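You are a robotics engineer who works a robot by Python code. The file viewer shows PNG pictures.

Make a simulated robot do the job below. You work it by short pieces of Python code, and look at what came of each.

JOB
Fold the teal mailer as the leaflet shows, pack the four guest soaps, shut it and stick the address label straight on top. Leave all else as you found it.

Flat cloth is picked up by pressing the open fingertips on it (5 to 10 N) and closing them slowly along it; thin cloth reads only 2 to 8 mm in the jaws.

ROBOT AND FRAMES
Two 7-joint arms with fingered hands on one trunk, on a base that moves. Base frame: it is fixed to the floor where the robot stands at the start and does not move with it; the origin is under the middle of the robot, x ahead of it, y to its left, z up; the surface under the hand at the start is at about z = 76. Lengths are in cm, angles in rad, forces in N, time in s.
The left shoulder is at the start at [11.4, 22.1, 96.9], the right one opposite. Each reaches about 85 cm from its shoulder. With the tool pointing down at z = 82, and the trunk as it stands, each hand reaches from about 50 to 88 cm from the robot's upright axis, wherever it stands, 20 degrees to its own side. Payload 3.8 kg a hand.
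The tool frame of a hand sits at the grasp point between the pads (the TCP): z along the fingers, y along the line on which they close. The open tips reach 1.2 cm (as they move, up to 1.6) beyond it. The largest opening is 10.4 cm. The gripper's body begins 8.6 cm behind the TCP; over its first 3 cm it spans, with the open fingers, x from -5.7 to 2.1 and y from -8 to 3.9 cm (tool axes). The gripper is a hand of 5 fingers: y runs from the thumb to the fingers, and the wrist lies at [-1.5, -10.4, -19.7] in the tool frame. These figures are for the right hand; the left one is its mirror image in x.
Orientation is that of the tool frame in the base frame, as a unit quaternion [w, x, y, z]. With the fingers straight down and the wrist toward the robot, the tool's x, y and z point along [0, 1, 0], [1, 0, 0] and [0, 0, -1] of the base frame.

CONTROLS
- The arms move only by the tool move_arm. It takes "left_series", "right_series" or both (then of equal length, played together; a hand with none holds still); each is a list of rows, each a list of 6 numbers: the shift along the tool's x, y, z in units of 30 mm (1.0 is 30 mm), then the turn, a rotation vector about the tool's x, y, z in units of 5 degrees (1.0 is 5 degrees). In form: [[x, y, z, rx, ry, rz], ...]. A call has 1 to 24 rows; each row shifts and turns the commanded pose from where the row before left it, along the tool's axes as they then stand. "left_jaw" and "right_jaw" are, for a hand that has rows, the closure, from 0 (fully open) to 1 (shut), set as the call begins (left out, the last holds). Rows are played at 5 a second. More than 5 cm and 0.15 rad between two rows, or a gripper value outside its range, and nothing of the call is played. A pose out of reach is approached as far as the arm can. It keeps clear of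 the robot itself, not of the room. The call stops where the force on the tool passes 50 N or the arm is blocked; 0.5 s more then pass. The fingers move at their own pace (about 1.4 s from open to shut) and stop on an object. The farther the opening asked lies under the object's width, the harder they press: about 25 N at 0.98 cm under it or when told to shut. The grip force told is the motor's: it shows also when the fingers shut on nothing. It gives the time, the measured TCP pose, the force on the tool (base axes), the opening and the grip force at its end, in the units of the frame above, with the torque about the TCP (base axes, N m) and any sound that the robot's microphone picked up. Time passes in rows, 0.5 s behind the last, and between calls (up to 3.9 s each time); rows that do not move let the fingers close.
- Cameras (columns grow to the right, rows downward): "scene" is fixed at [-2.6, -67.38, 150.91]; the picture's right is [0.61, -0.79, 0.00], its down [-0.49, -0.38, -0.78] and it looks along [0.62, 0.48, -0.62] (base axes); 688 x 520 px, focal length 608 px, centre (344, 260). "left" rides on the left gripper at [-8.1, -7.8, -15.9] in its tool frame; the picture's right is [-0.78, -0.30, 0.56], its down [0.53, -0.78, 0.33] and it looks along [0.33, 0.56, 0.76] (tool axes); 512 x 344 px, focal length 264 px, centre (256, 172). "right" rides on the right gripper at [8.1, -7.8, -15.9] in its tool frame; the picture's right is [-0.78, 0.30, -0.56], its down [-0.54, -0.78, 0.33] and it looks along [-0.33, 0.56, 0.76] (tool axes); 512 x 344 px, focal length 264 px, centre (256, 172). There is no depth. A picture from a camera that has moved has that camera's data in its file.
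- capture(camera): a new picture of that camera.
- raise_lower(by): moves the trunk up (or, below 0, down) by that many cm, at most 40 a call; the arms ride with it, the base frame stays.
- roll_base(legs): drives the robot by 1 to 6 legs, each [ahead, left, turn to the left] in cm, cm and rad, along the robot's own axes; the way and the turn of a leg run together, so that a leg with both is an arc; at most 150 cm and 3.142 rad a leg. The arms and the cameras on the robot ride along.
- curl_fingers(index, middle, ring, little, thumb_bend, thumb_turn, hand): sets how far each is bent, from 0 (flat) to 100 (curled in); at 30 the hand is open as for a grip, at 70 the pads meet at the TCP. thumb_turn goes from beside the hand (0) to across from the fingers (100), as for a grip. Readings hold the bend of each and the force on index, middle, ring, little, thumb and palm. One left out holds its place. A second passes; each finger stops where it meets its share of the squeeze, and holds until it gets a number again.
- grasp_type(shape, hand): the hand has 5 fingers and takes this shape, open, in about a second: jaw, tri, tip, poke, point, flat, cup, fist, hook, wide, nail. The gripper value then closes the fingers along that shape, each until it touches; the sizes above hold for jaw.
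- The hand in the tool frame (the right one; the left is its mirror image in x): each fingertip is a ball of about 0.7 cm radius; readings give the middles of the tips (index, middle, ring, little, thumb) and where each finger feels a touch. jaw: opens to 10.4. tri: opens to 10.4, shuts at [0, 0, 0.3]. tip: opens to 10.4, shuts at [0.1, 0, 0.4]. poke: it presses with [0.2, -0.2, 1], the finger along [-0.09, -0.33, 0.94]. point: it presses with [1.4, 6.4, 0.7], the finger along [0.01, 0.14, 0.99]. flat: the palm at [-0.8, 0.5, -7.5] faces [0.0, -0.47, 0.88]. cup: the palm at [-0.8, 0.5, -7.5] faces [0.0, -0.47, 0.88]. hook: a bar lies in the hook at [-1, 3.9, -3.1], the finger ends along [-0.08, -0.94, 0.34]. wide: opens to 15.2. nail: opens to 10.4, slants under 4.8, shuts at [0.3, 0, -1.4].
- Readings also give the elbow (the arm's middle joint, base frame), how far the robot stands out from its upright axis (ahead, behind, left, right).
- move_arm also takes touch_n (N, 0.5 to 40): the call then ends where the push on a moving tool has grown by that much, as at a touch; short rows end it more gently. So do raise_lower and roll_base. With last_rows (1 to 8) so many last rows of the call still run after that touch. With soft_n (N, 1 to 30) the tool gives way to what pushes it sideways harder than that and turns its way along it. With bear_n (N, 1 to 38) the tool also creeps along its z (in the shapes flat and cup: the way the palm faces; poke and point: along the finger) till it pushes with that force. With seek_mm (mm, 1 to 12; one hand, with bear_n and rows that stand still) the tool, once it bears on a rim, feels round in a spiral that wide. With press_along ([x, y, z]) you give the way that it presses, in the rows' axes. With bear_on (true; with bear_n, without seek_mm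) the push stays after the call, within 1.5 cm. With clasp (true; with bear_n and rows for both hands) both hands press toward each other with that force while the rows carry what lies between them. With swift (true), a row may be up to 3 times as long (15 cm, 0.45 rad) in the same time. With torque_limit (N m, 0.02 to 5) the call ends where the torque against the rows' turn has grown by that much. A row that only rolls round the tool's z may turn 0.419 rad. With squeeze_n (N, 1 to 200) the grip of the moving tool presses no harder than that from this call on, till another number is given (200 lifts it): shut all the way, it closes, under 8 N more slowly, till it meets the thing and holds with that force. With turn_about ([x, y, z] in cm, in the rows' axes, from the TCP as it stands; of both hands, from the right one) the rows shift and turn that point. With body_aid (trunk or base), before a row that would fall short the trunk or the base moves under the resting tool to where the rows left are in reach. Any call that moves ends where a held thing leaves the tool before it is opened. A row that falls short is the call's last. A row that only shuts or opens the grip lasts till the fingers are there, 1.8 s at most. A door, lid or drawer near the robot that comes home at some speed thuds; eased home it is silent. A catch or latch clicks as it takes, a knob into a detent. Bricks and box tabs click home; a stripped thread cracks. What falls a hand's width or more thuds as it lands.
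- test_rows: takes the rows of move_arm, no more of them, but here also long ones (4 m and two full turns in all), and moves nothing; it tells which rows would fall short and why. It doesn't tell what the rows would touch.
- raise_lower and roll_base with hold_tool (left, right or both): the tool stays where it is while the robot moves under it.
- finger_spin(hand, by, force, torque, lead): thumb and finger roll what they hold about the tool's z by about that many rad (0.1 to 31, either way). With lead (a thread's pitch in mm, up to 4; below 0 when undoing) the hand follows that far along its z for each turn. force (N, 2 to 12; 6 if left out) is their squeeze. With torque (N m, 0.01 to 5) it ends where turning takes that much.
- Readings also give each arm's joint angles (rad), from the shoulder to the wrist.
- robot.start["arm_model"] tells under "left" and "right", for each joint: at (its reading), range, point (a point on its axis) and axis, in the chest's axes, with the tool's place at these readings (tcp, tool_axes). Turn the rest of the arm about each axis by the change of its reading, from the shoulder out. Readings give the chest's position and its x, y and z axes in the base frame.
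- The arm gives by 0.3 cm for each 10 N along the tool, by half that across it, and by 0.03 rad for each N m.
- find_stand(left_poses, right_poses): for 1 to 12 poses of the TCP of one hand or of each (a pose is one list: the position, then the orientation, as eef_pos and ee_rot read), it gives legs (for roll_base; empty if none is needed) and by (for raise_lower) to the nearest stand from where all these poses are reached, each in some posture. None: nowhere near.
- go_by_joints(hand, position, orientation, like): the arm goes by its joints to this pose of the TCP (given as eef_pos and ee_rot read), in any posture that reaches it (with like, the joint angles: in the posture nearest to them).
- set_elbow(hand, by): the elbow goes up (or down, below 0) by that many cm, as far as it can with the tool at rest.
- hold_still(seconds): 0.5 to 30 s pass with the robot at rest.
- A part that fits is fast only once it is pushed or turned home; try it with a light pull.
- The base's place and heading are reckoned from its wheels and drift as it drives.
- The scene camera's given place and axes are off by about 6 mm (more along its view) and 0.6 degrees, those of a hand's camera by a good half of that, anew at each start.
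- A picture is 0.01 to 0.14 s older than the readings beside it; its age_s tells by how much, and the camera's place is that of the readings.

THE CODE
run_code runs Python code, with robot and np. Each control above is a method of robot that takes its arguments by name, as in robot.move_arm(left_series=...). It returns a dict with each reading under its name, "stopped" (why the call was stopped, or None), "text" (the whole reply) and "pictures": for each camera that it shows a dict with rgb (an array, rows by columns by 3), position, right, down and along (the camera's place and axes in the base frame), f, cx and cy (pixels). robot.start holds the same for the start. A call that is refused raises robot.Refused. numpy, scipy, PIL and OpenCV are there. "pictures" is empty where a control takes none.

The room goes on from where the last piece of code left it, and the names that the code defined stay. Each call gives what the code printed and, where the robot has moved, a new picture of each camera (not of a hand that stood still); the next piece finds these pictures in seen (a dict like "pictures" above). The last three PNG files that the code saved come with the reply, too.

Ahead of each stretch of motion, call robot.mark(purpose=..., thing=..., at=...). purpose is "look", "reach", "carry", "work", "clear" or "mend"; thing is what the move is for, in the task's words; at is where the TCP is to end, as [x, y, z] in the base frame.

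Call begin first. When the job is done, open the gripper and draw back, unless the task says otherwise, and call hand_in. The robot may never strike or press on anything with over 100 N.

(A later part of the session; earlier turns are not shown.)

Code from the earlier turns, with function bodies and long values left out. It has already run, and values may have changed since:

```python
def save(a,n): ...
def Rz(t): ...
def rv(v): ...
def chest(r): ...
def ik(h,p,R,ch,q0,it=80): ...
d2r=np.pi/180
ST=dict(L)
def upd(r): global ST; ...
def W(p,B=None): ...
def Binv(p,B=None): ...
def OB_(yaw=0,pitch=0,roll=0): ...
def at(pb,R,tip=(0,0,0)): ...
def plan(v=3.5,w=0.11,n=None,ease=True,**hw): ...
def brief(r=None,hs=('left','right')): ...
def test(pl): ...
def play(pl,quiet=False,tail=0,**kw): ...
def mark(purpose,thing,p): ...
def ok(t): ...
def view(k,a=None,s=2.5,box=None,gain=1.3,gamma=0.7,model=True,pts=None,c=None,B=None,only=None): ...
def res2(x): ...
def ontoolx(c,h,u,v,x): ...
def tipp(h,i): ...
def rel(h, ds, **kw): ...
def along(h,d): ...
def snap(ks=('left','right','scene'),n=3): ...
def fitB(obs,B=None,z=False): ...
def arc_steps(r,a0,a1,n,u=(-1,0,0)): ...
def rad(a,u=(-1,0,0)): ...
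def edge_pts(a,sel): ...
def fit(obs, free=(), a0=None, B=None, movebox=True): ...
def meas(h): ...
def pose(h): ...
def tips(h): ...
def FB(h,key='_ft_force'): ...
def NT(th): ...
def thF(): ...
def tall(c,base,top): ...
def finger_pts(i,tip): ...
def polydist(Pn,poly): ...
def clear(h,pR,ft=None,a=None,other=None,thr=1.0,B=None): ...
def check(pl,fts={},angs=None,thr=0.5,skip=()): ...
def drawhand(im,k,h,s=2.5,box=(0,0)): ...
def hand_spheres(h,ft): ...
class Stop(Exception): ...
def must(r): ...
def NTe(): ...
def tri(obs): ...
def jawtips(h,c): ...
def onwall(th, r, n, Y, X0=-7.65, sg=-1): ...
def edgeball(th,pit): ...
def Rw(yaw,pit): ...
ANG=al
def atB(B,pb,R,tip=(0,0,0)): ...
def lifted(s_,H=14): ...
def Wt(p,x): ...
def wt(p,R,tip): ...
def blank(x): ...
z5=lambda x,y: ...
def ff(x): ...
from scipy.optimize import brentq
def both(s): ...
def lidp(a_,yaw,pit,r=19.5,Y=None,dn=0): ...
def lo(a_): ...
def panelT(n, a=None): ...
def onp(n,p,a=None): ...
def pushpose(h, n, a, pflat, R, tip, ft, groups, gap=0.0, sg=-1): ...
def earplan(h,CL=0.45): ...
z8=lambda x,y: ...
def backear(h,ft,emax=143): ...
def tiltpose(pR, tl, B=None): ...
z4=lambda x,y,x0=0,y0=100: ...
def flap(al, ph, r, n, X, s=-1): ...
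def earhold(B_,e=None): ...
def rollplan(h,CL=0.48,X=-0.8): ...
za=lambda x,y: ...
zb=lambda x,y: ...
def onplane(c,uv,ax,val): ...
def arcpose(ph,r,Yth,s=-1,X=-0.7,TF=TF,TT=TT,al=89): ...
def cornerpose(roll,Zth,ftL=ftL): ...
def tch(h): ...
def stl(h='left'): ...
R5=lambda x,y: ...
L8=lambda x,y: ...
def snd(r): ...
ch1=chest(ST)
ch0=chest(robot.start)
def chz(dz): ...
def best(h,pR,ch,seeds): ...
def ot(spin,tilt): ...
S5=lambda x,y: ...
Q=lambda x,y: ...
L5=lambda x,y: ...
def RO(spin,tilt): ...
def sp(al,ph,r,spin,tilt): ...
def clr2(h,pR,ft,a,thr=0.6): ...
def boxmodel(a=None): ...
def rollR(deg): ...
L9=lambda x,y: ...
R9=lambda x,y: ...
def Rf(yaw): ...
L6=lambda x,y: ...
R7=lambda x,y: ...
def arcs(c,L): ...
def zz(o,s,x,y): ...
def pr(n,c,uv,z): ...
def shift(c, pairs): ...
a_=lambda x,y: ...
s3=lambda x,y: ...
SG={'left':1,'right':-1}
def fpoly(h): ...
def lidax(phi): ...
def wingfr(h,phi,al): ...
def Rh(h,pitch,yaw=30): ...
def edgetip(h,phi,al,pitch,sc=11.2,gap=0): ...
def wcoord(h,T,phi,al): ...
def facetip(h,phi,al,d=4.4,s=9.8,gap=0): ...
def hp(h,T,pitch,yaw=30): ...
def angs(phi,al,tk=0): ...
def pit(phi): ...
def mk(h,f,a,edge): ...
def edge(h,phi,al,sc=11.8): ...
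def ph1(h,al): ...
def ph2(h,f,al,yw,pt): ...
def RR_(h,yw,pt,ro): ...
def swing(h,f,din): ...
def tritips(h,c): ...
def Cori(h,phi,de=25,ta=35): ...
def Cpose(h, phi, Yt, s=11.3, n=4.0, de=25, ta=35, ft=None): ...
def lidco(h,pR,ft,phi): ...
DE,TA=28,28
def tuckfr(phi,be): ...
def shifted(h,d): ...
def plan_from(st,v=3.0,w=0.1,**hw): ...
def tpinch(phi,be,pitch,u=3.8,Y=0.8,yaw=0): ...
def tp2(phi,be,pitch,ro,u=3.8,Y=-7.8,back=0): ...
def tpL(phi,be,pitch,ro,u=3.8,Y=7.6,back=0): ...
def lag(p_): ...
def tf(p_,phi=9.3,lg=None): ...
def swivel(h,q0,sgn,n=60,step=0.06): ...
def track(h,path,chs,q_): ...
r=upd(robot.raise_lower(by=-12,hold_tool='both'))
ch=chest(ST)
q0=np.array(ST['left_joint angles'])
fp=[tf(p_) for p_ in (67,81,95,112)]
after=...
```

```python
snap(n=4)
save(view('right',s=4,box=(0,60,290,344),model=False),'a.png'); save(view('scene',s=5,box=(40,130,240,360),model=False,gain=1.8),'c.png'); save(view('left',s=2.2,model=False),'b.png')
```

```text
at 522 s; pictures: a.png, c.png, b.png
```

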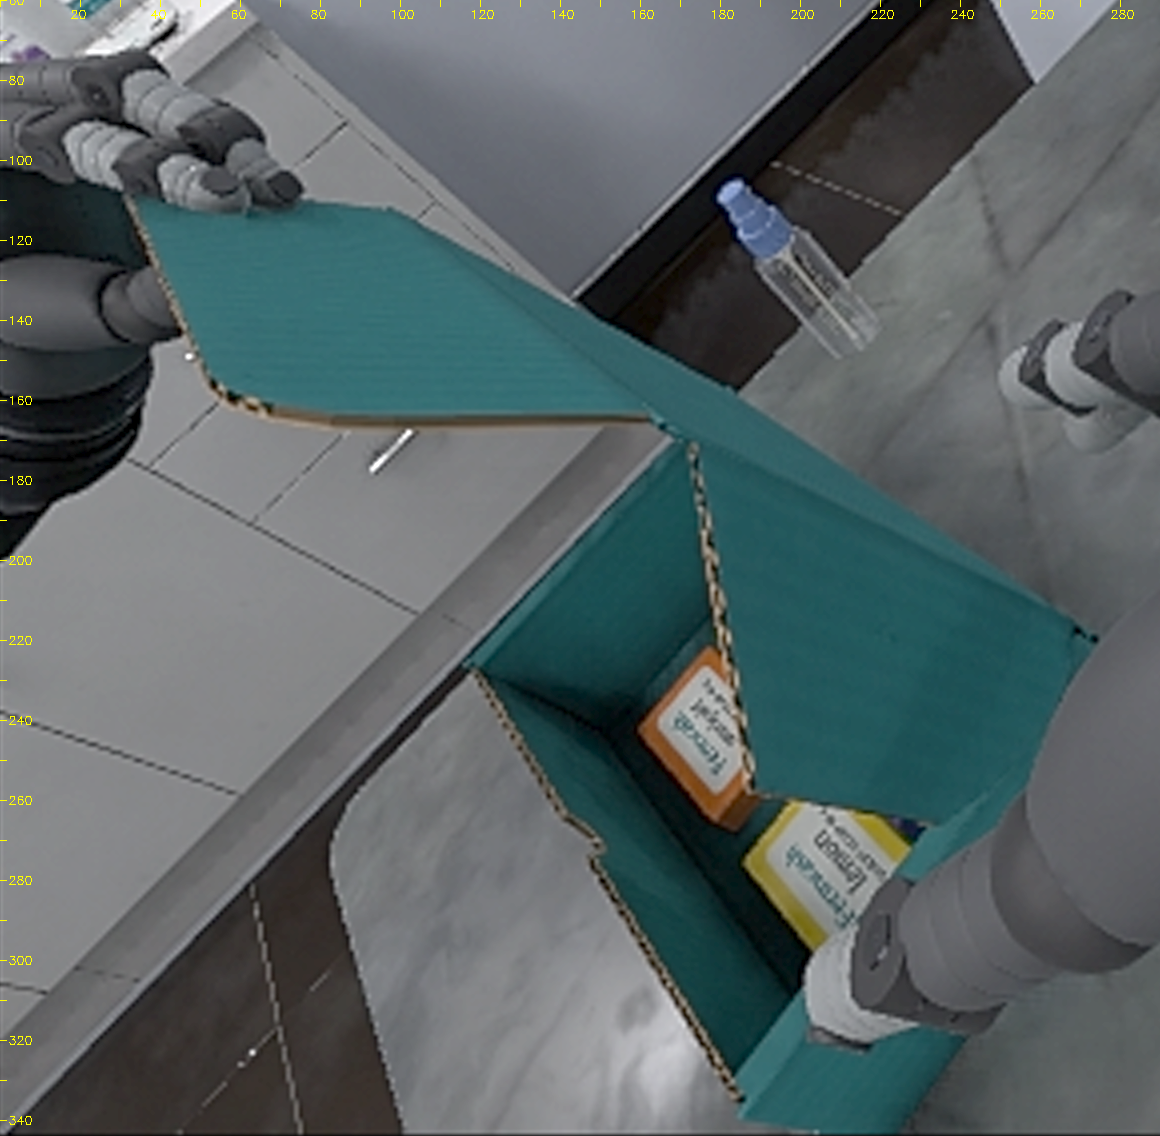

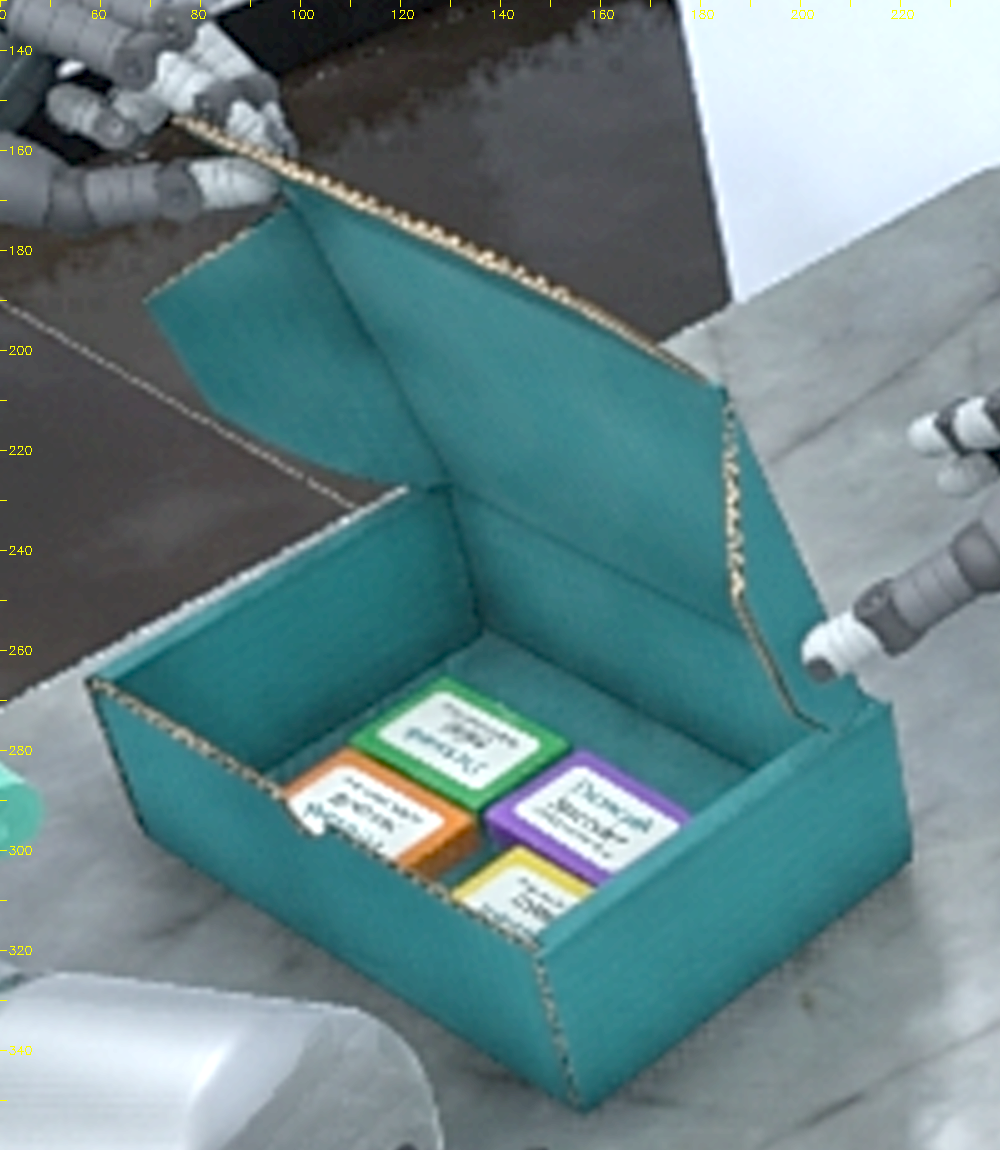

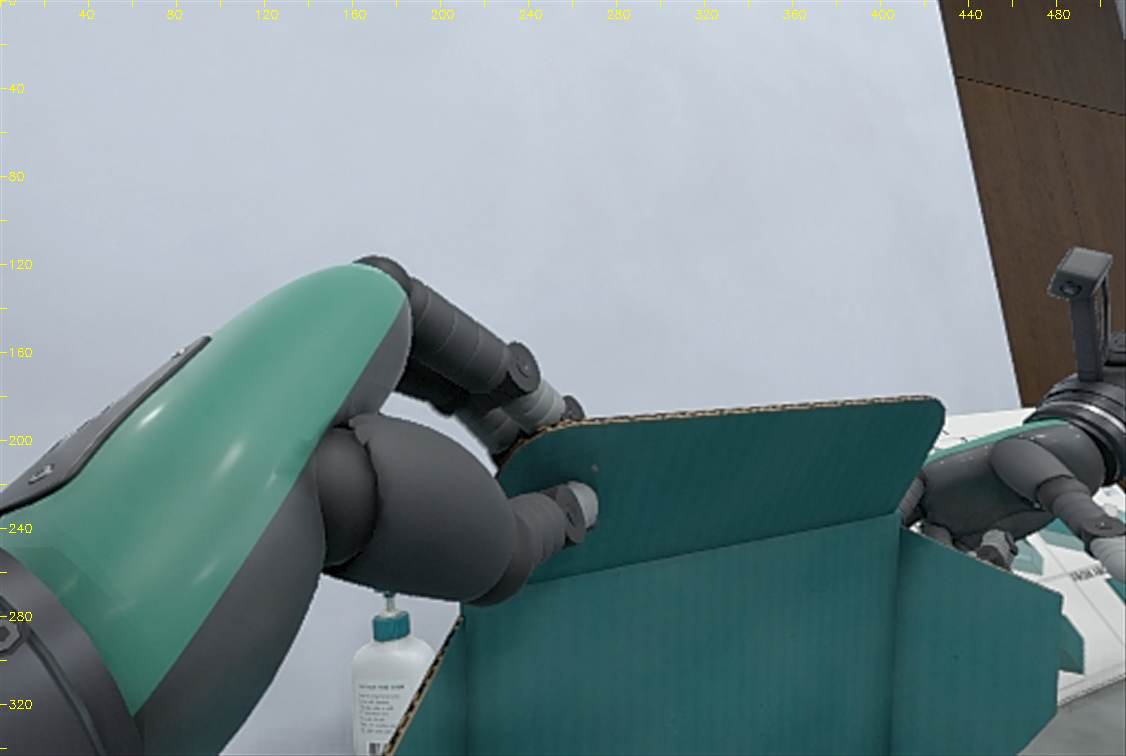

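```python
r4=lambda x,y:(x/4,60+y/4); s5=lambda x,y:(40+x/5,130+y/5)
obs=[('right','wR',5,r4(753,795)),('right','wR',6,r4(692,444)),('right','lid',1,r4(660,432)),('right','lid',2,r4(392,209)),('right','F',1,r4(742,1100)),('right','F',2,r4(474,668)),('right','tuck',(0,1),r4(330,420)),('right','tuck',(3,4),r4(165,290)),
('scene','wL',5,s5(146,302)),('scene','F',2,s5(90,682)),('scene','F',1,s5(538,948)),('scene','oR',0,s5(585,1108)),('scene','oR',3,s5(912,858)),('scene','wR',5,s5(737,598)),('scene','lid',1,s5(722,388)),
('left','tuck',(3,4),a_(750,409)),('left','tuck',0,a_(898,513)),('left','wR',5,a_(1063,597))]
b,a=fit(obs,('lid','wL','wR','tuck'),a0=angs(12,53,33)); print(Binv(b['c']))
BX=b; ANG.update(a); f0=a['lid']-1
O_,t_,m_=tuckfr(f0,a['tuck']); p,R=pose('left'); v=Binv(p+R@[0,0,0.3])-O_; print(O_,v,v@t_,v@m_)
save(view('right',s=4,box=(0,60,290,344)),'a.png')
```

```text
box [42.31 10.66 76.28] 0.03 {'lid': np.float64(15.7), 'wL': np.float64(49.5), 'wR': np.float64(50.7), 'tuck': np.float64(23.2)} res [-1.4  0.  -0.8 -0.2 -0.2 -0.5 -2.1  0.4 -1.2 -1.7 -0.5 -0.8  0.5  1.4  0.5  0.   2.5 -0.1  1.1 -0.2  0.7  1.3  1.6 -0.3  1.3  1.2  1.4  0.6 -4.2
 -1.  -3.2  0.2 -4. ]
[ 0.7  -0.16  0.  ]
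[ 3.97  0.   21.86] [-2.34  7.8   3.22] 3.980622576901135 0.12863981956689585
at 522 s; pictures: a.png
```

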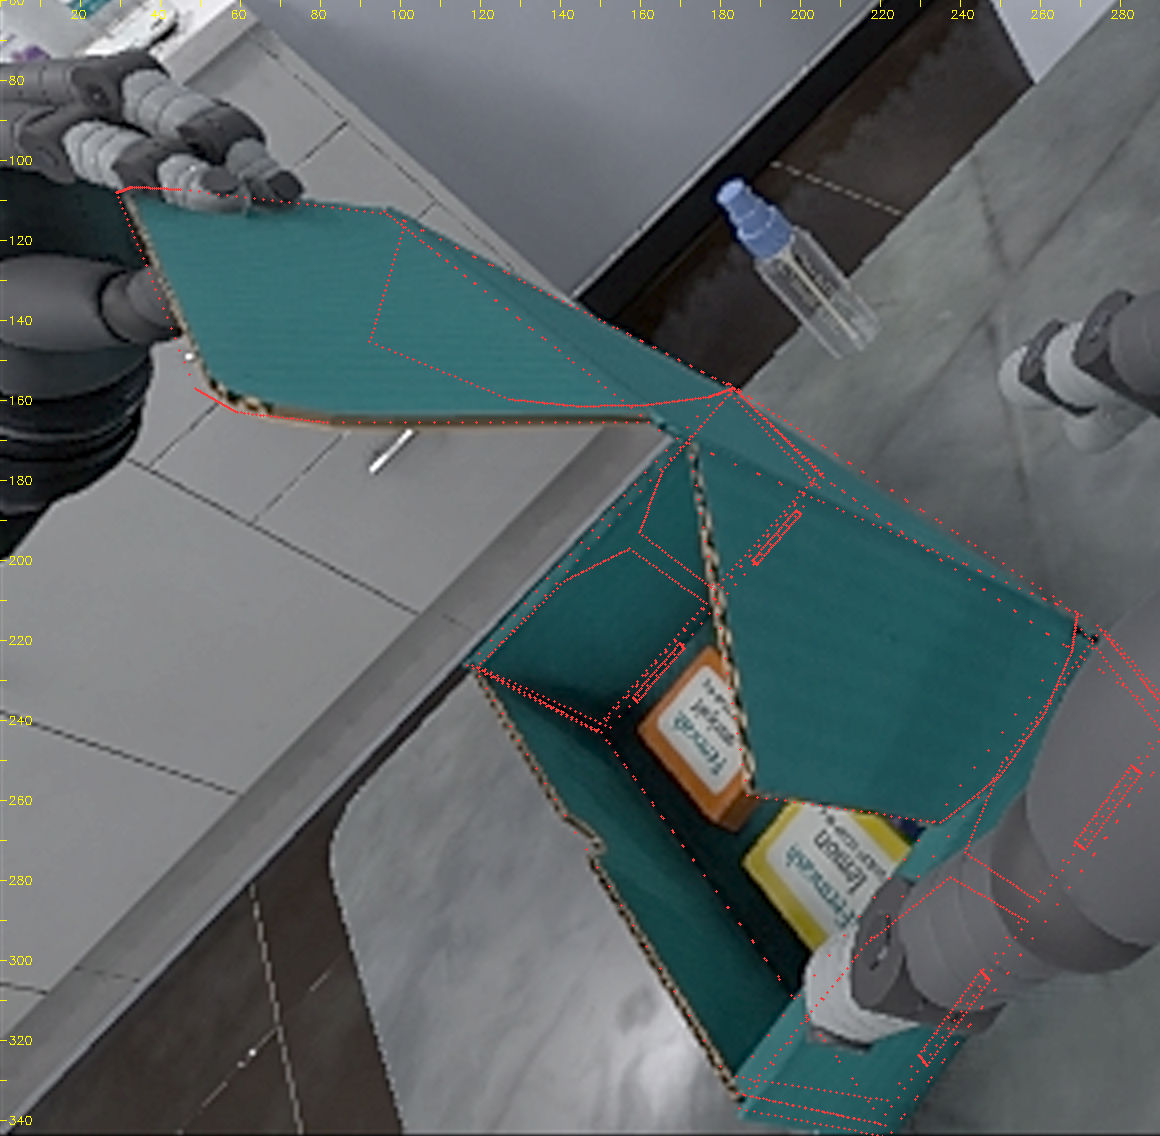

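```python
def about(pR,Ob,deg,d=(0,0,0)):
    Rw=Rz(BX['th'])@rv([0,-deg*d2r,0])@Rz(-BX['th']); Ow=W(Ob)
    return (Ow+Rw@(pR[0]-Ow)+Rz(BX['th'])@np.array(d,float),Rw@pR[1])
c0=pose('left'); ds=[4,11,18,25,32,39,46,53,58]
pl={'left':[about(c0,O_,x,(0.5*x/58,0,0.1*x/58)) for x in ds]}
check(pl,{},[angs(f0-2*x/58,50,a['tuck']+x) for x in ds],thr=1.2,skip=('t-tuck',)); t_=test(pl); assert ok(t_)
r=must(play(pl)); print(tch('left'),ST['left_elbow'])
snap(n=3)
aa=angs(12.5,50,83)
save(view('right',aa,s=4,box=(0,60,290,344)),'a.png'); save(view('scene',aa,s=5,box=(20,130,240,360),gain=1.8),'c.png')
```

```text
check left {'f0-tuck': (0.2, 7), 'f1-tuck': (0.6, 5), 'f2-wL': (1.2, 8), 'thb-wL': (1.2, 8)}
test 9 rows: every row is in reach
left fingertips at the last pose, as now bent (base frame): [[41.8, 17.9, 98.1], [43.1, 19.1, 98.4], [40.9, 25.6, 96.3], [41.5, 26.7, 96.5], [42.9, 18.6, 97.0]]
t 528.2 stopped: None
  left B [ 0.35  8.12 21.51] F [-1.9, -0.5, 0.7] T [-0.08, 0.22, -0.01] gap 0.0 ff [19.2, 3.7, 0.1, 0.0, 23.7, 0.0] q [0.18, 1.0, -0.48, 1.75, 0.35, 1.42, 0.26]
   ['left_touch: [[-0.98, 0.35, 0.43], [0.69, -0.15, 0.1], -, -, [0.12, -0.4, 0.46]]', "left joints allow a turn about the tool's z of: [3.142, -2.269]", 'stops so far: 1, the hardest at 52 N']
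[[-0.29, 7.2, 21.58], [0.97, 8.44, 21.66], None, None, [0.86, 7.81, 21.34]] [8.71, 45.84, 94.61]
at 531 s; pictures: scene, left, a.png, c.png
```

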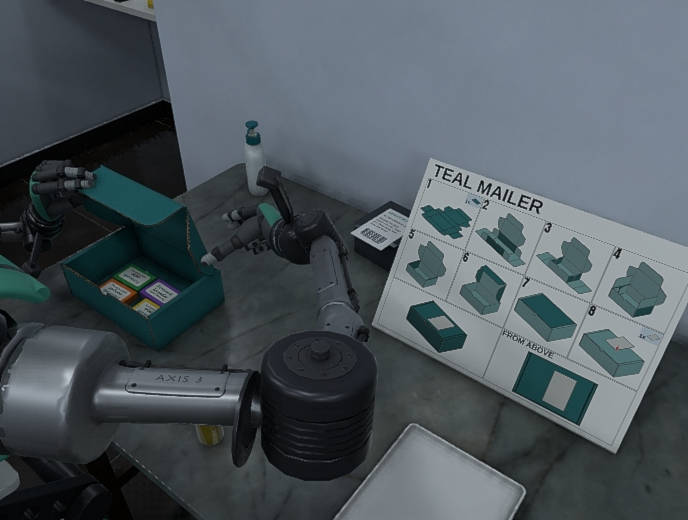

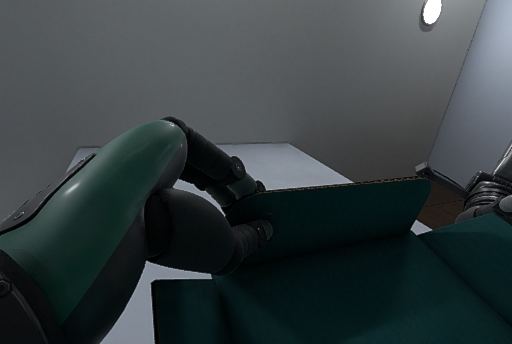

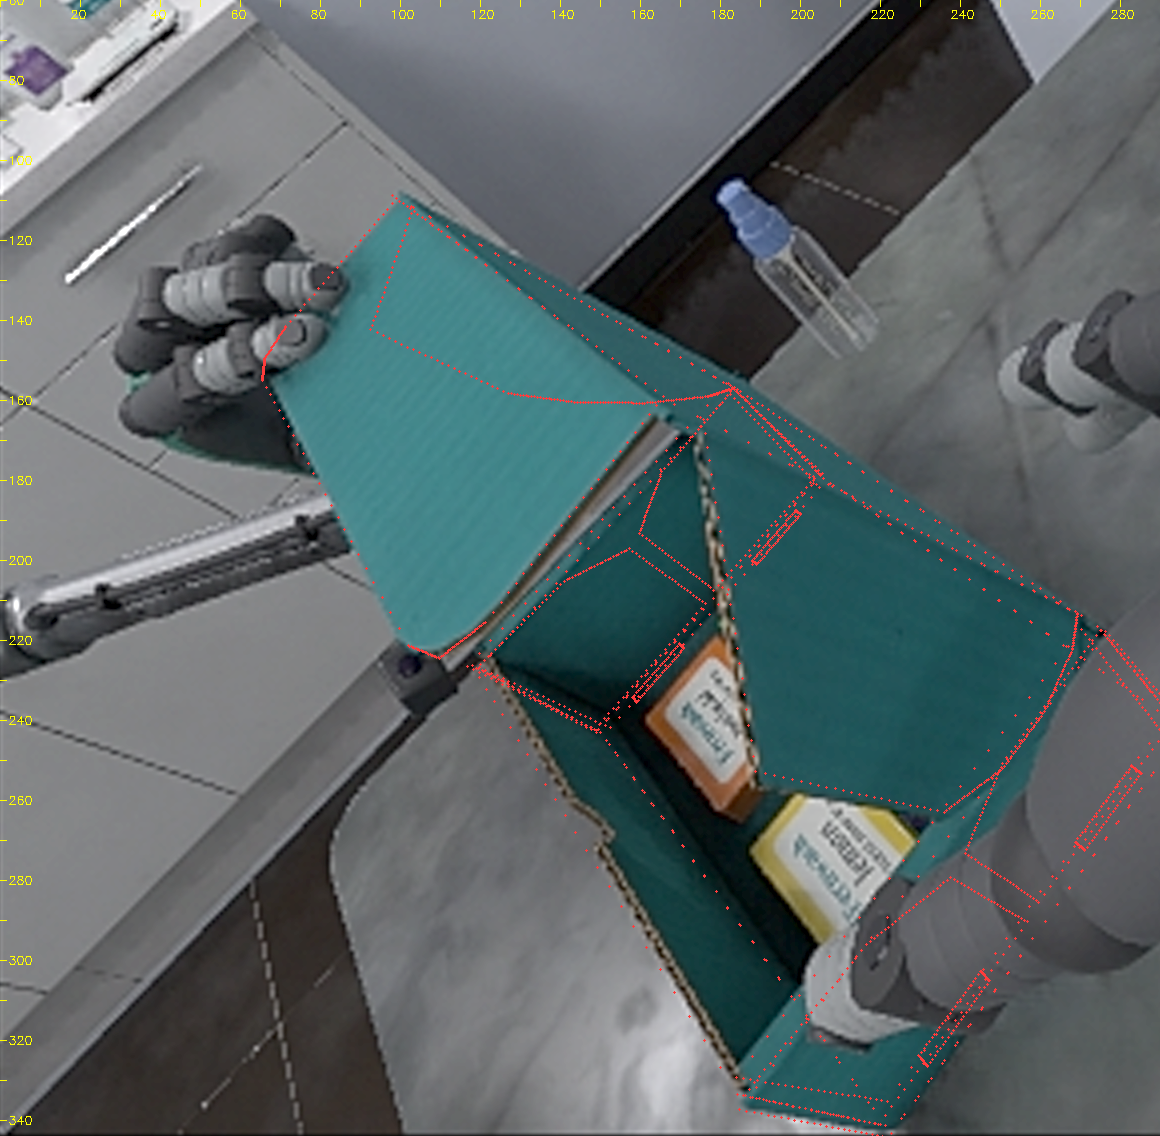

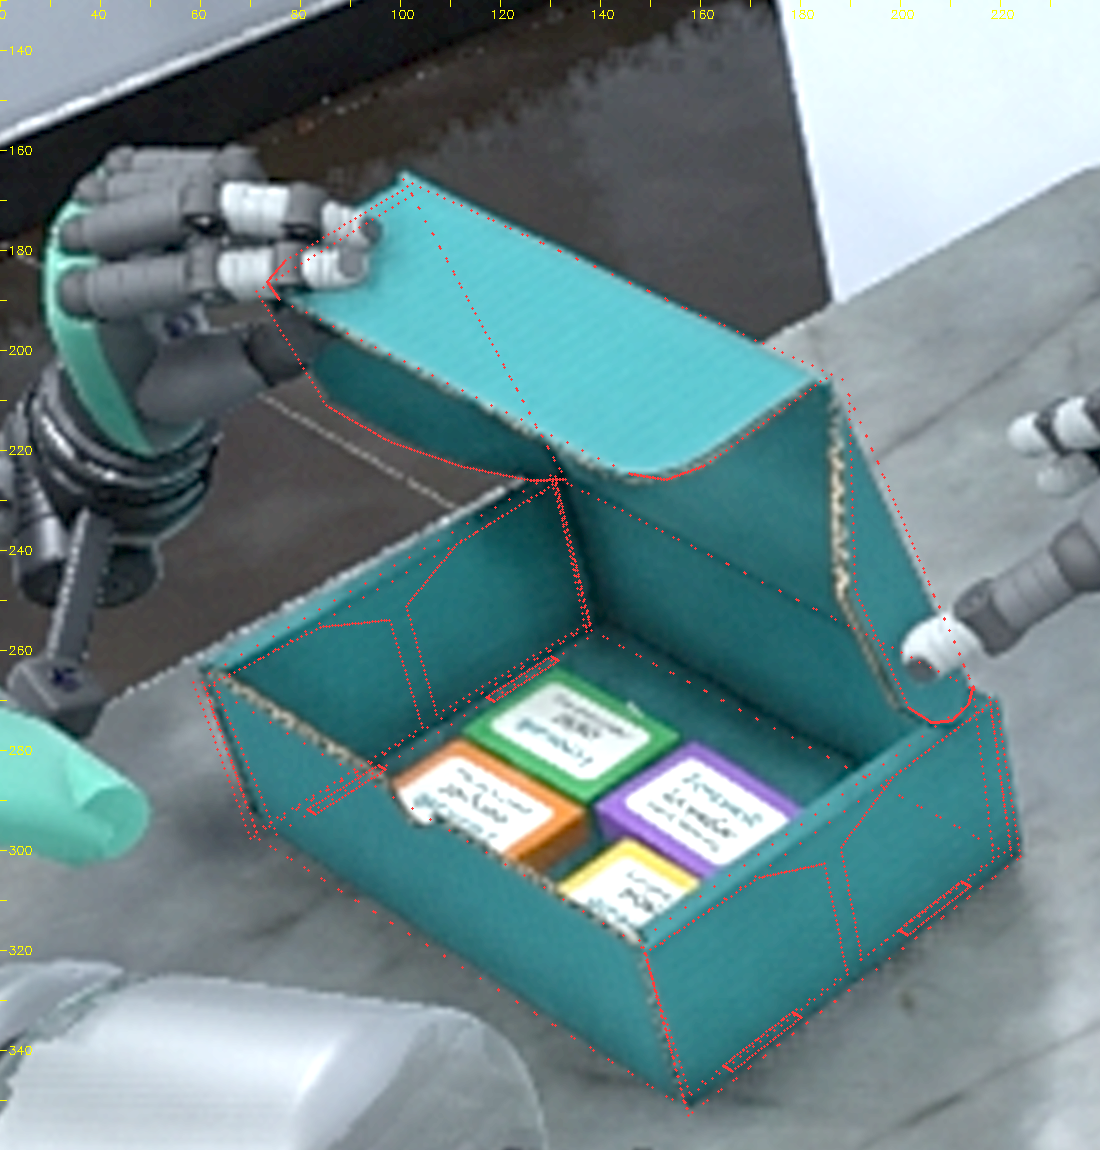

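```python
BX=dict(c=W((0.3,0.05,0)),th=BX['th']-0.012)
c0=pose('left'); p,R=c0
def tl(d): return (p+R@np.array(d,float),R)
gL=Cpose('left',10,17.0,de=DE,ta=TA)
firstL=[tl((0,0.3,0)),tl((0,1.0,0)),tl((0,1.8,-0.4)),tl((0,2.2,-2.0))]
restL=plan_from({'left':firstL[-1]},v=3.0,w=0.13,left=[at((-4.5,14.5,22.5),OB_(0,98,-56)),at((-2.5,19.0,21),OB_(0,50,-60)),gL])
pl={'left':firstL+restL['left']}; N=len(pl['left'])
check(pl,{'left':tritips('left',0.55)},[angs(13,52,x) for x in [75,62,50]+[43]*(N-3)],thr=1.2); t_=test(pl); assert ok(t_)
mark('reach','lid',Cpose('left',10,11.1,de=DE,ta=TA)[0])
r=must(play(pl,left_jaw=0.55)); print(ST['left_fingertips'])
snap(n=3)
aa=angs(10,52,43)
save(view('right',aa,s=2.2),'a.png'); save(view('left',aa,s=2.2),'b.png'); save(view('scene',aa,s=5,box=(20,110,240,360),gain=1.8),'c.png')
```

```text
check left {'f1t-tuck': (0.2, 2), 'f0t-tuck': (0.4, 1), 'thb-wL': (1.1, 0)}
test 23 rows: every row is in reach
left fingertips at the last pose, as now bent (base frame): [[47.3, 25.8, 94.5], [47.4, 26.9, 93.1], [49.4, 33.4, 95.1], [49.7, 34.4, 94.3], [46.2, 27.0, 94.0]]
t 538.0 stopped: None
  left B [ 4.82 16.11 17.86] F [0.4, 1.5, 0.5] T [-0.02, -0.04, 0.0] gap 4.83 ff [0.1, 0.0, 0.1, 0.0, 0.0, 0.1] q [-0.51, 2.41, -0.18, 1.62, 0.73, 1.16, 2.09]
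   ["left joints allow a turn about the tool's z of: [1.222, -0.698]", 'stops so far: 1, the hardest at 52 N']
[[-0.75, 3.13, 0.4], [0.88, 3.06, 0.39], [2.46, -0.68, -5.59], [3.61, -0.93, -6.22], [0.01, -3.28, 0.23]]
at 540 s; pictures: scene, left, a.png, b.png, c.png
```

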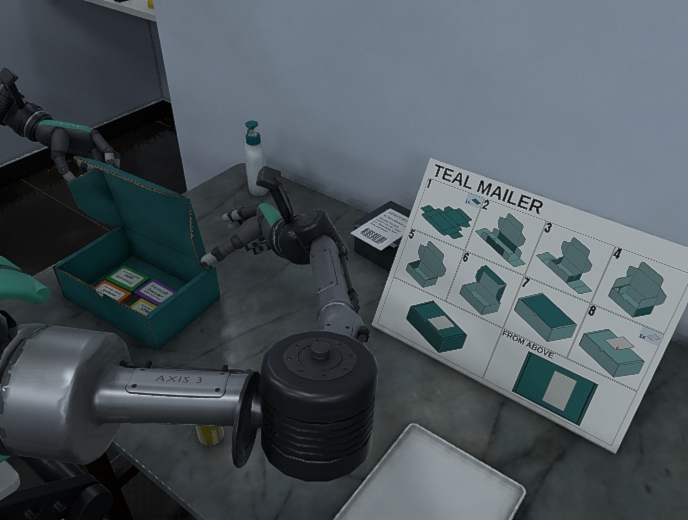

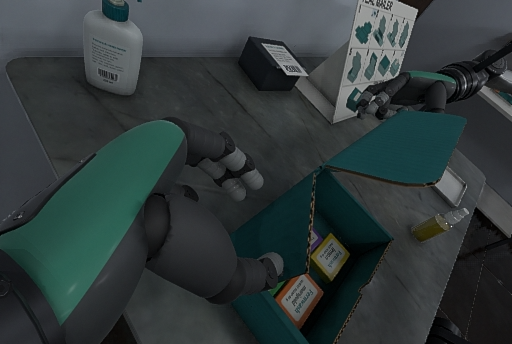

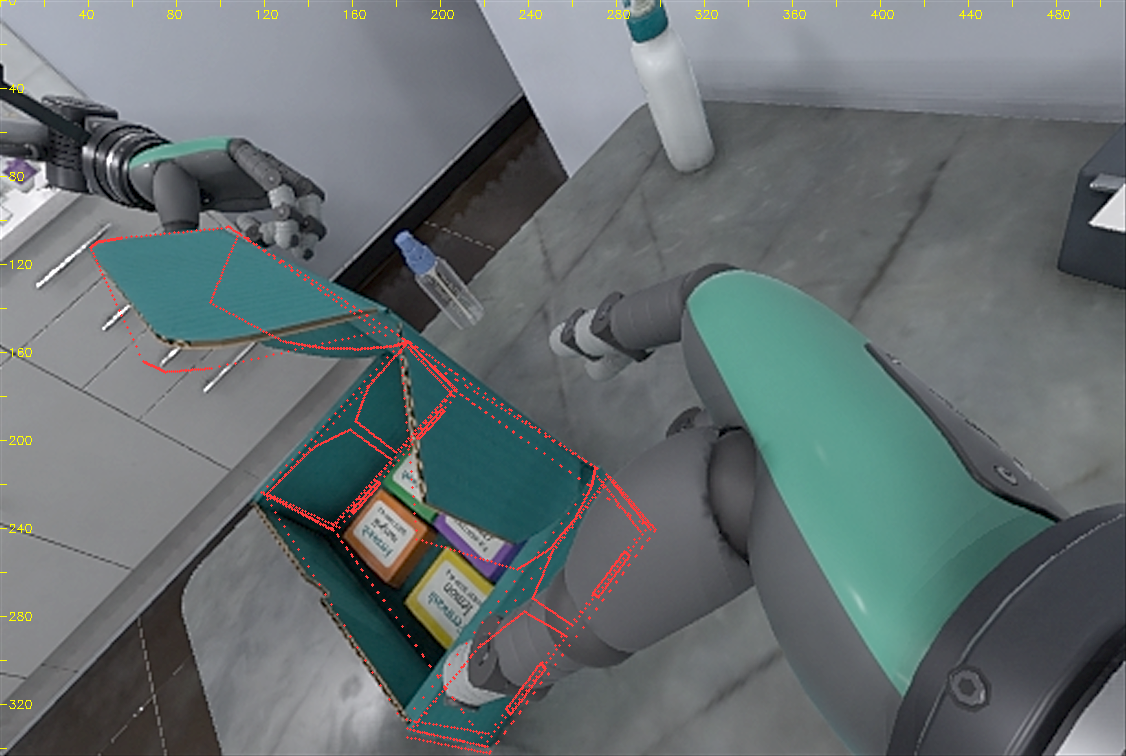

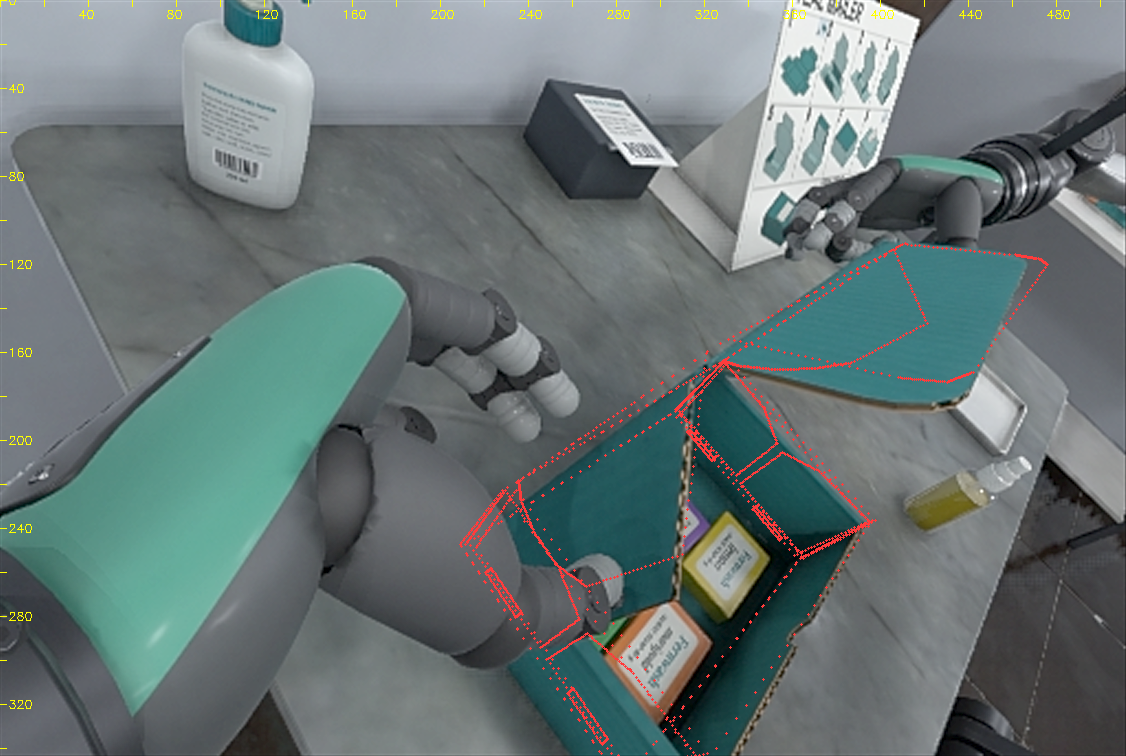

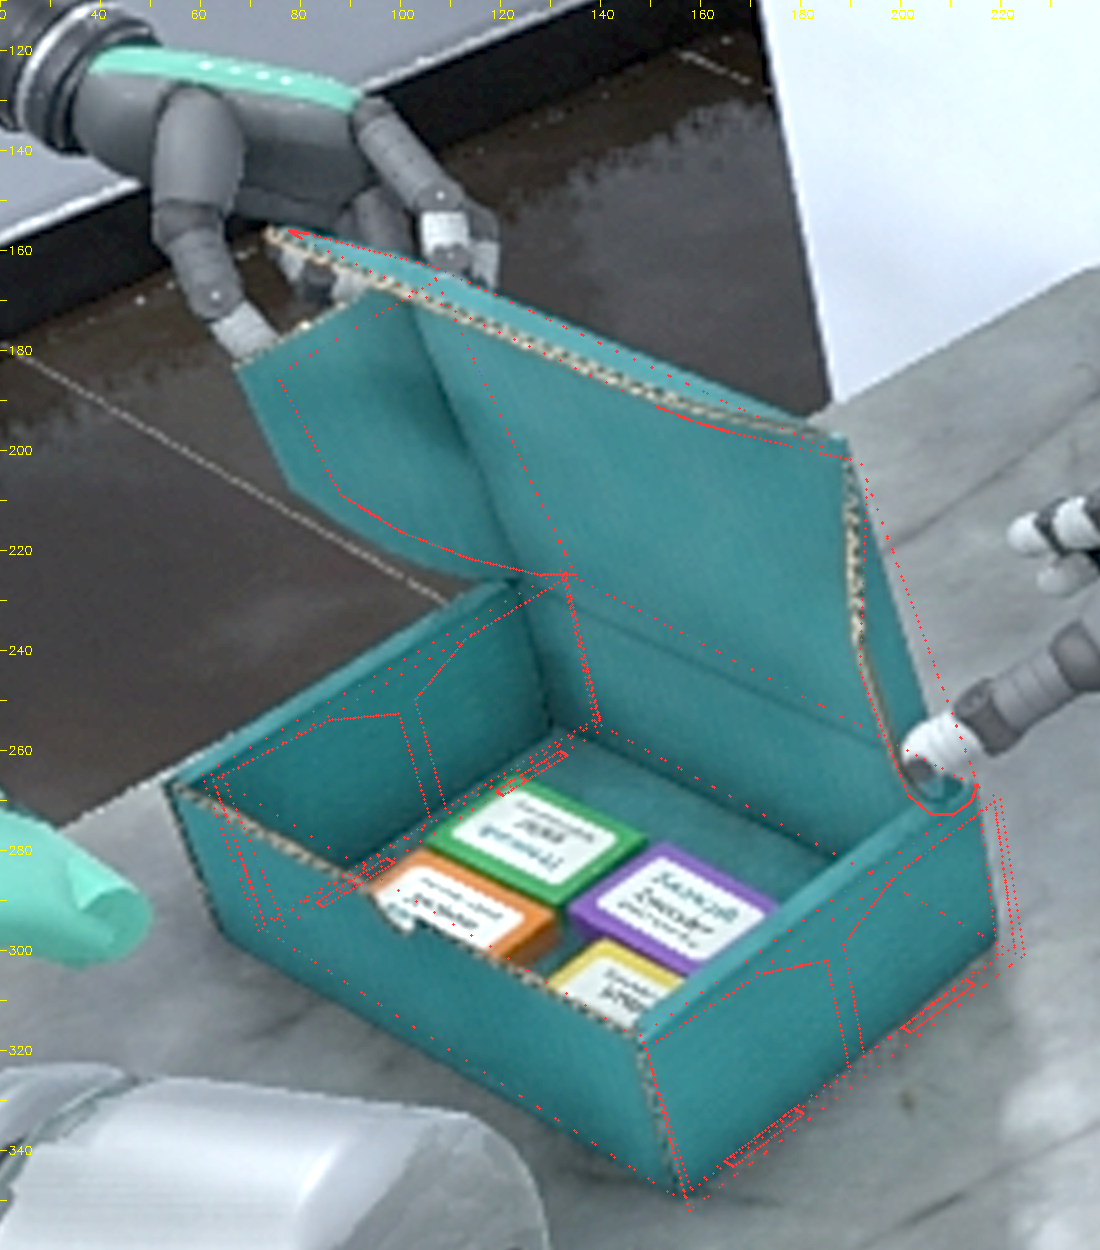

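```python
s5=lambda x,y:(20+x/5,110+y/5)
obs=[('right','wR',5,a_(423,500)),('right','wR',6,a_(401,335)),('right','lid',1,a_(389,314)),('right','F',1,a_(410,718)),('right','F',2,a_(257,502)),('right','tuck',(0,1),a_(230,341)),('right','tuck',(3,4),a_(120,290)),
('left','wL',5,a_(679,598)),('left','wL',6,a_(694,383)),('left','F',1,a_(863,524)),('left','tuck',(6,7),a_(880,404)),('left','tuck',(3,4),a_(1000,335)),
('scene','wL',5,s5(236,370)),('scene','F',2,s5(170,788)),('scene','F',1,s5(638,1033)),('scene','oR',0,s5(683,1193)),('scene','oR',3,s5(995,940)),('scene','lid',1,s5(847,440)),('scene','wR',5,s5(858,637))]
b,a=fit(obs,('lid','wL','wR','tuck'),a0=angs(8,52,46)); print(Binv(b['c']))
BX=b; ANG.update(a); f0=a['lid']-1
for h in SG: print(h,lidco(h,meas(h),np.array(ST[h+'_fingertips']),f0)[[0,1,4]].tolist())
save(view('right',s=2.2),'a.png'); save(view('left',s=2.2),'b.png')
```

```text
box [42.15 11.68 76.28] 0.079 {'lid': np.float64(9.4), 'wL': np.float64(48.3), 'wR': np.float64(48.8), 'tuck': np.float64(45.9)} res [-0.6 -0.2 -3.3 -6.7 -4.2 -1.7 -2.1 -1.2 -3.1 -0.4  0.   2.8  0.2 -0.7  3.3 -2.   1.7 -1.7 -0.4  2.1 -0.7 -0.7  0.8 -0.6  0.5 -0.5  0.5  1.   1.1
 -1.  -0.2  0.1  1.4  0.8]
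[-0.44  0.96  0.  ]
left [[10.54, -2.4, 12.7], [9.11, -2.44, 13.49], [11.14, 3.02, 16.15]]
right [[10.34, -2.97, 14.91], [8.69, -2.99, 15.68], [12.08, 7.37, 20.33]]
at 540 s; pictures: a.png, b.png
```

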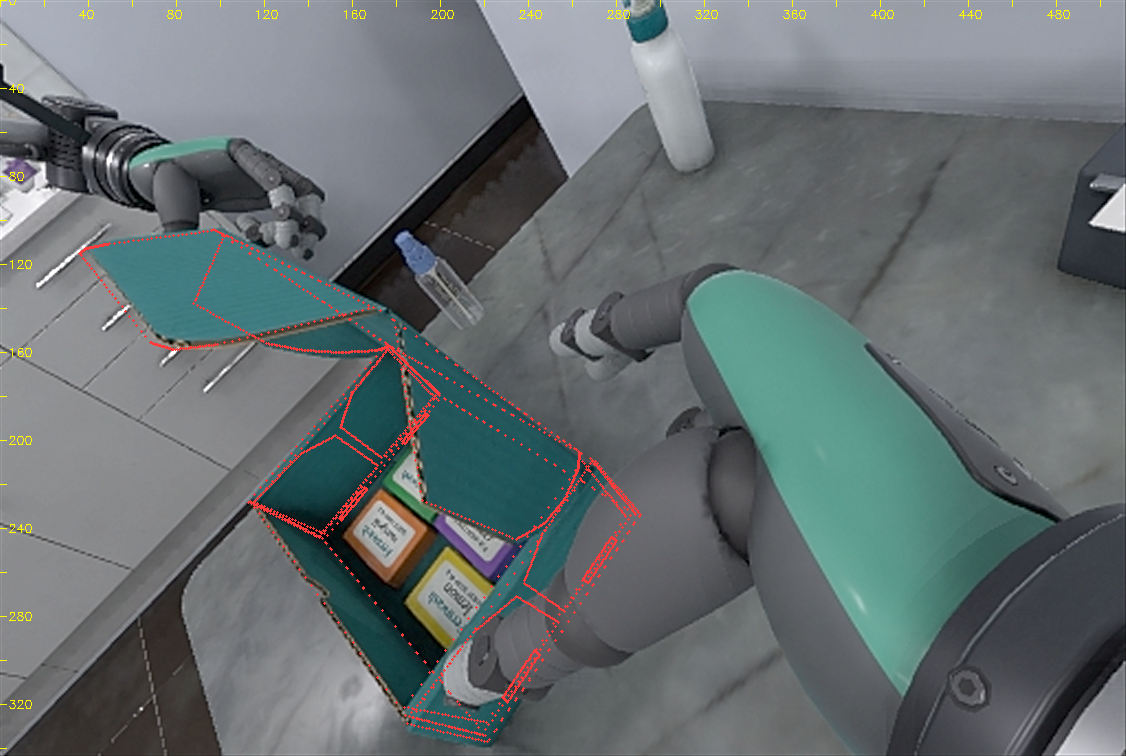

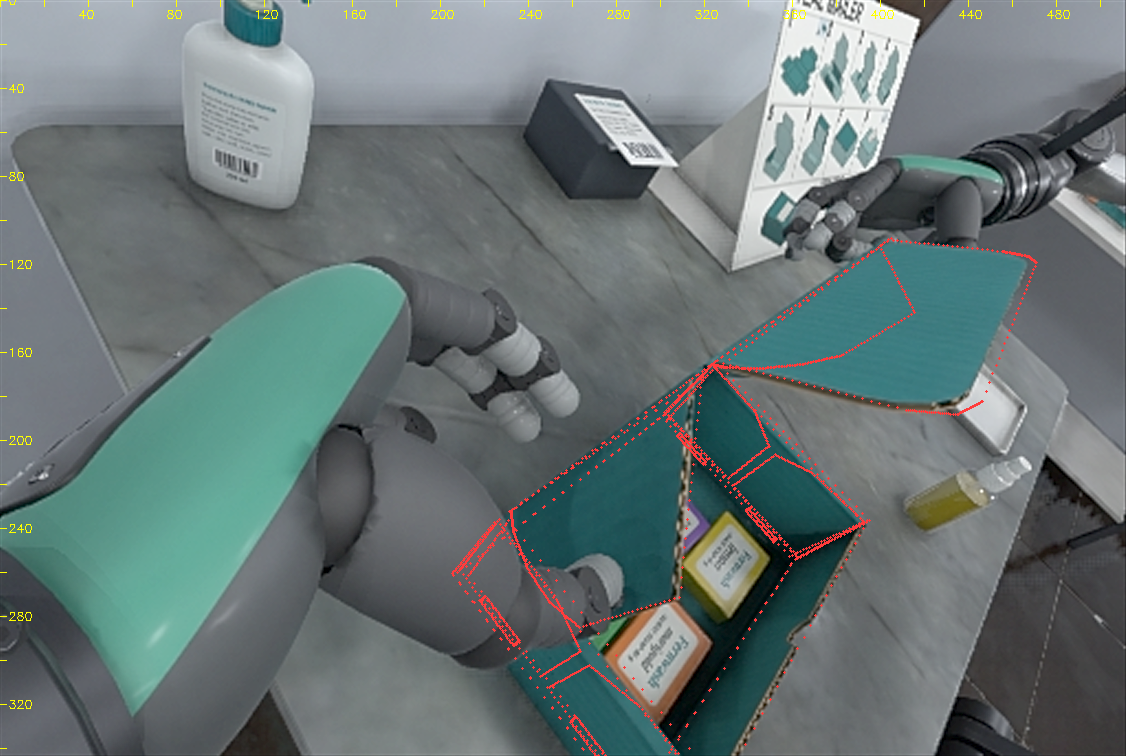

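```python
JC=0.6; ftC={h:tritips(h,JC) for h in SG}
def CP(h,f,Yt,n=4.0,s=11.3): return Cpose(h,f,Yt,s=s,n=n,de=DE,ta=TA,ft=ftC[h])
def alpha_of(Yt,n):
    return brentq(lambda al:(Yt-10.8)*np.sin(al*d2r)-n*np.cos(al*d2r)-0.84,20,130)
app=[(15.2,3.25),(14.3,3.4),(13.4,3.6),(12.5,3.8),(11.7,3.9),(11.0,3.95)]
print([round(alpha_of(*x)) for x in app]); print(lidco('left',CP('left',f0,11.0,3.95),ftC['left'],f0)[[0,1,4]])
pre=plan(v=1.6,w=0.1,n=5,left=[CP('left',f0,15.9,3.2)],right=[CP('right',f0,15.9,3.2)])
pl={h:pre[h]+[CP(h,f0,*x) for x in app] for h in SG}
SWG=[(11,11.2),(16,11.05),(22,11.0),(28,11.0),(35,11.0),(42,11.0),(49,11.0),(55,11.0)]
sw={h:[CP(h,f,11.0,3.95,s) for f,s in SWG] for h in SG}
full={h:pl[h]+sw[h] for h in SG}
check(full,ftC,[angs(f0,48,46)]*5+[angs(f0,max(48,alpha_of(*x)),46) for x in app]+[angs(f,99,46) for f,s in SWG],thr=1.0); t_=test(full)
```

```text
[45, 54, 65, 78, 89, 99]
[[10.76 -1.04  8.16]
 [ 9.22 -1.01  8.98]
 [11.3   3.95 11.  ]]
check left {'tht-wL': (0.0, 6), 'f0t-lid': (0.2, 10), 'f1t-lid': (0.2, 10), 'f1t-wL': (0.4, 8), 'f0t-wL': (0.6, 7)}
check right {'tht-wR': (0.0, 6), 'f0t-lid': (0.2, 10), 'f1t-lid': (0.2, 10), 'f1t-wR': (0.4, 8), 'f0t-wR': (0.6, 7)}
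test 19 rows: every row is in reach
left fingertips at the last pose, as now bent (base frame): [[41.5, 19.7, 90.4], [42.7, 20.5, 89.6], [40.3, 27.4, 90.3], [40.8, 28.5, 90.0], [37.5, 22.4, 86.3]]
right fingertips at the last pose, as now bent (base frame): [[44.5, 5.0, 92.3], [45.9, 4.4, 91.4], [42.8, -4.0, 90.3], [43.6, -5.1, 90.1], [37.5, -1.0, 85.0]]
at 543 s; pictures: scene
```

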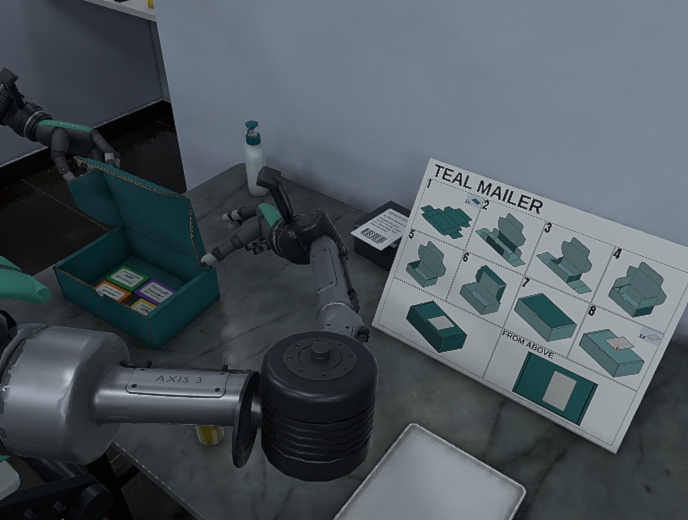

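```python
mark('work','lid wings',pl['right'][-1][0])
r=must(play(pl,left_jaw=JC,right_jaw=JC,squeeze_n=26))
for h in SG: print(h,lidco(h,meas(h),np.array(ST[h+'_fingertips']),f0)[[0,1,4]].tolist(),tch(h),ST[h+'_finger forces'])
snap(n=3)
aa=angs(f0,99,46)
save(view('right',aa,s=2.2),'a.png'); save(view('left',aa,s=2.2),'b.png'); save(view('scene',aa,s=4,box=(20,110,280,360),gain=1.8),'c.png')
```

```text
t 545.6 stopped: None
  left B [ 4.91 10.11 17.74] F [-0.6, 0.6, 0.6] T [0.0, 0.01, -0.01] gap 4.18 ff [0.4, 0.1, 0.0, 0.0, 2.0, 0.0] q [-0.42, 2.31, -0.09, 1.81, 0.64, 0.91, 2.19]
  right B [ 5.04 -9.9  17.74] F [0.4, -2.7, -0.3] T [0.0, -0.03, 0.05] gap 4.21 ff [0.1, 0.0, 0.0, 0.0, 2.0, 0.0] q [1.66, 0.88, -1.69, 1.81, 2.41, -0.51, 0.23]
   ['left_touch: [[-0.95, 2.15, 0.68], -, -, -, [-0.32, -2.71, 0.77]]', 'right_touch: [-, -, -, -, [0.24, -2.57, 0.76]]', "left joints allow a turn about the tool's z of: [1.571, -0.524]", "right joints allow a turn about the tool's z of: [2.618, -2.094]", 'stops so far: 1, the hardest at 52 N']
left [[10.62, -0.9, 8.31], [9.07, -0.97, 9.13], [11.12, 4.04, 11.05]] [[6.46, 8.24, 18.05], None, None, None, [2.11, 10.48, 17.88]] [0.4, 0.1, 0.0, 0.0, 2.0, 0.0]
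right [[10.77, -0.96, 8.13], [9.16, -1.09, 8.86], [11.09, 3.84, 11.02]] [None, None, None, None, [2.39, -10.33, 17.81]] [0.1, 0.0, 0.0, 0.0, 2.0, 0.0]
at 546 s; pictures: scene, right, left, a.png, b.png, c.png
```

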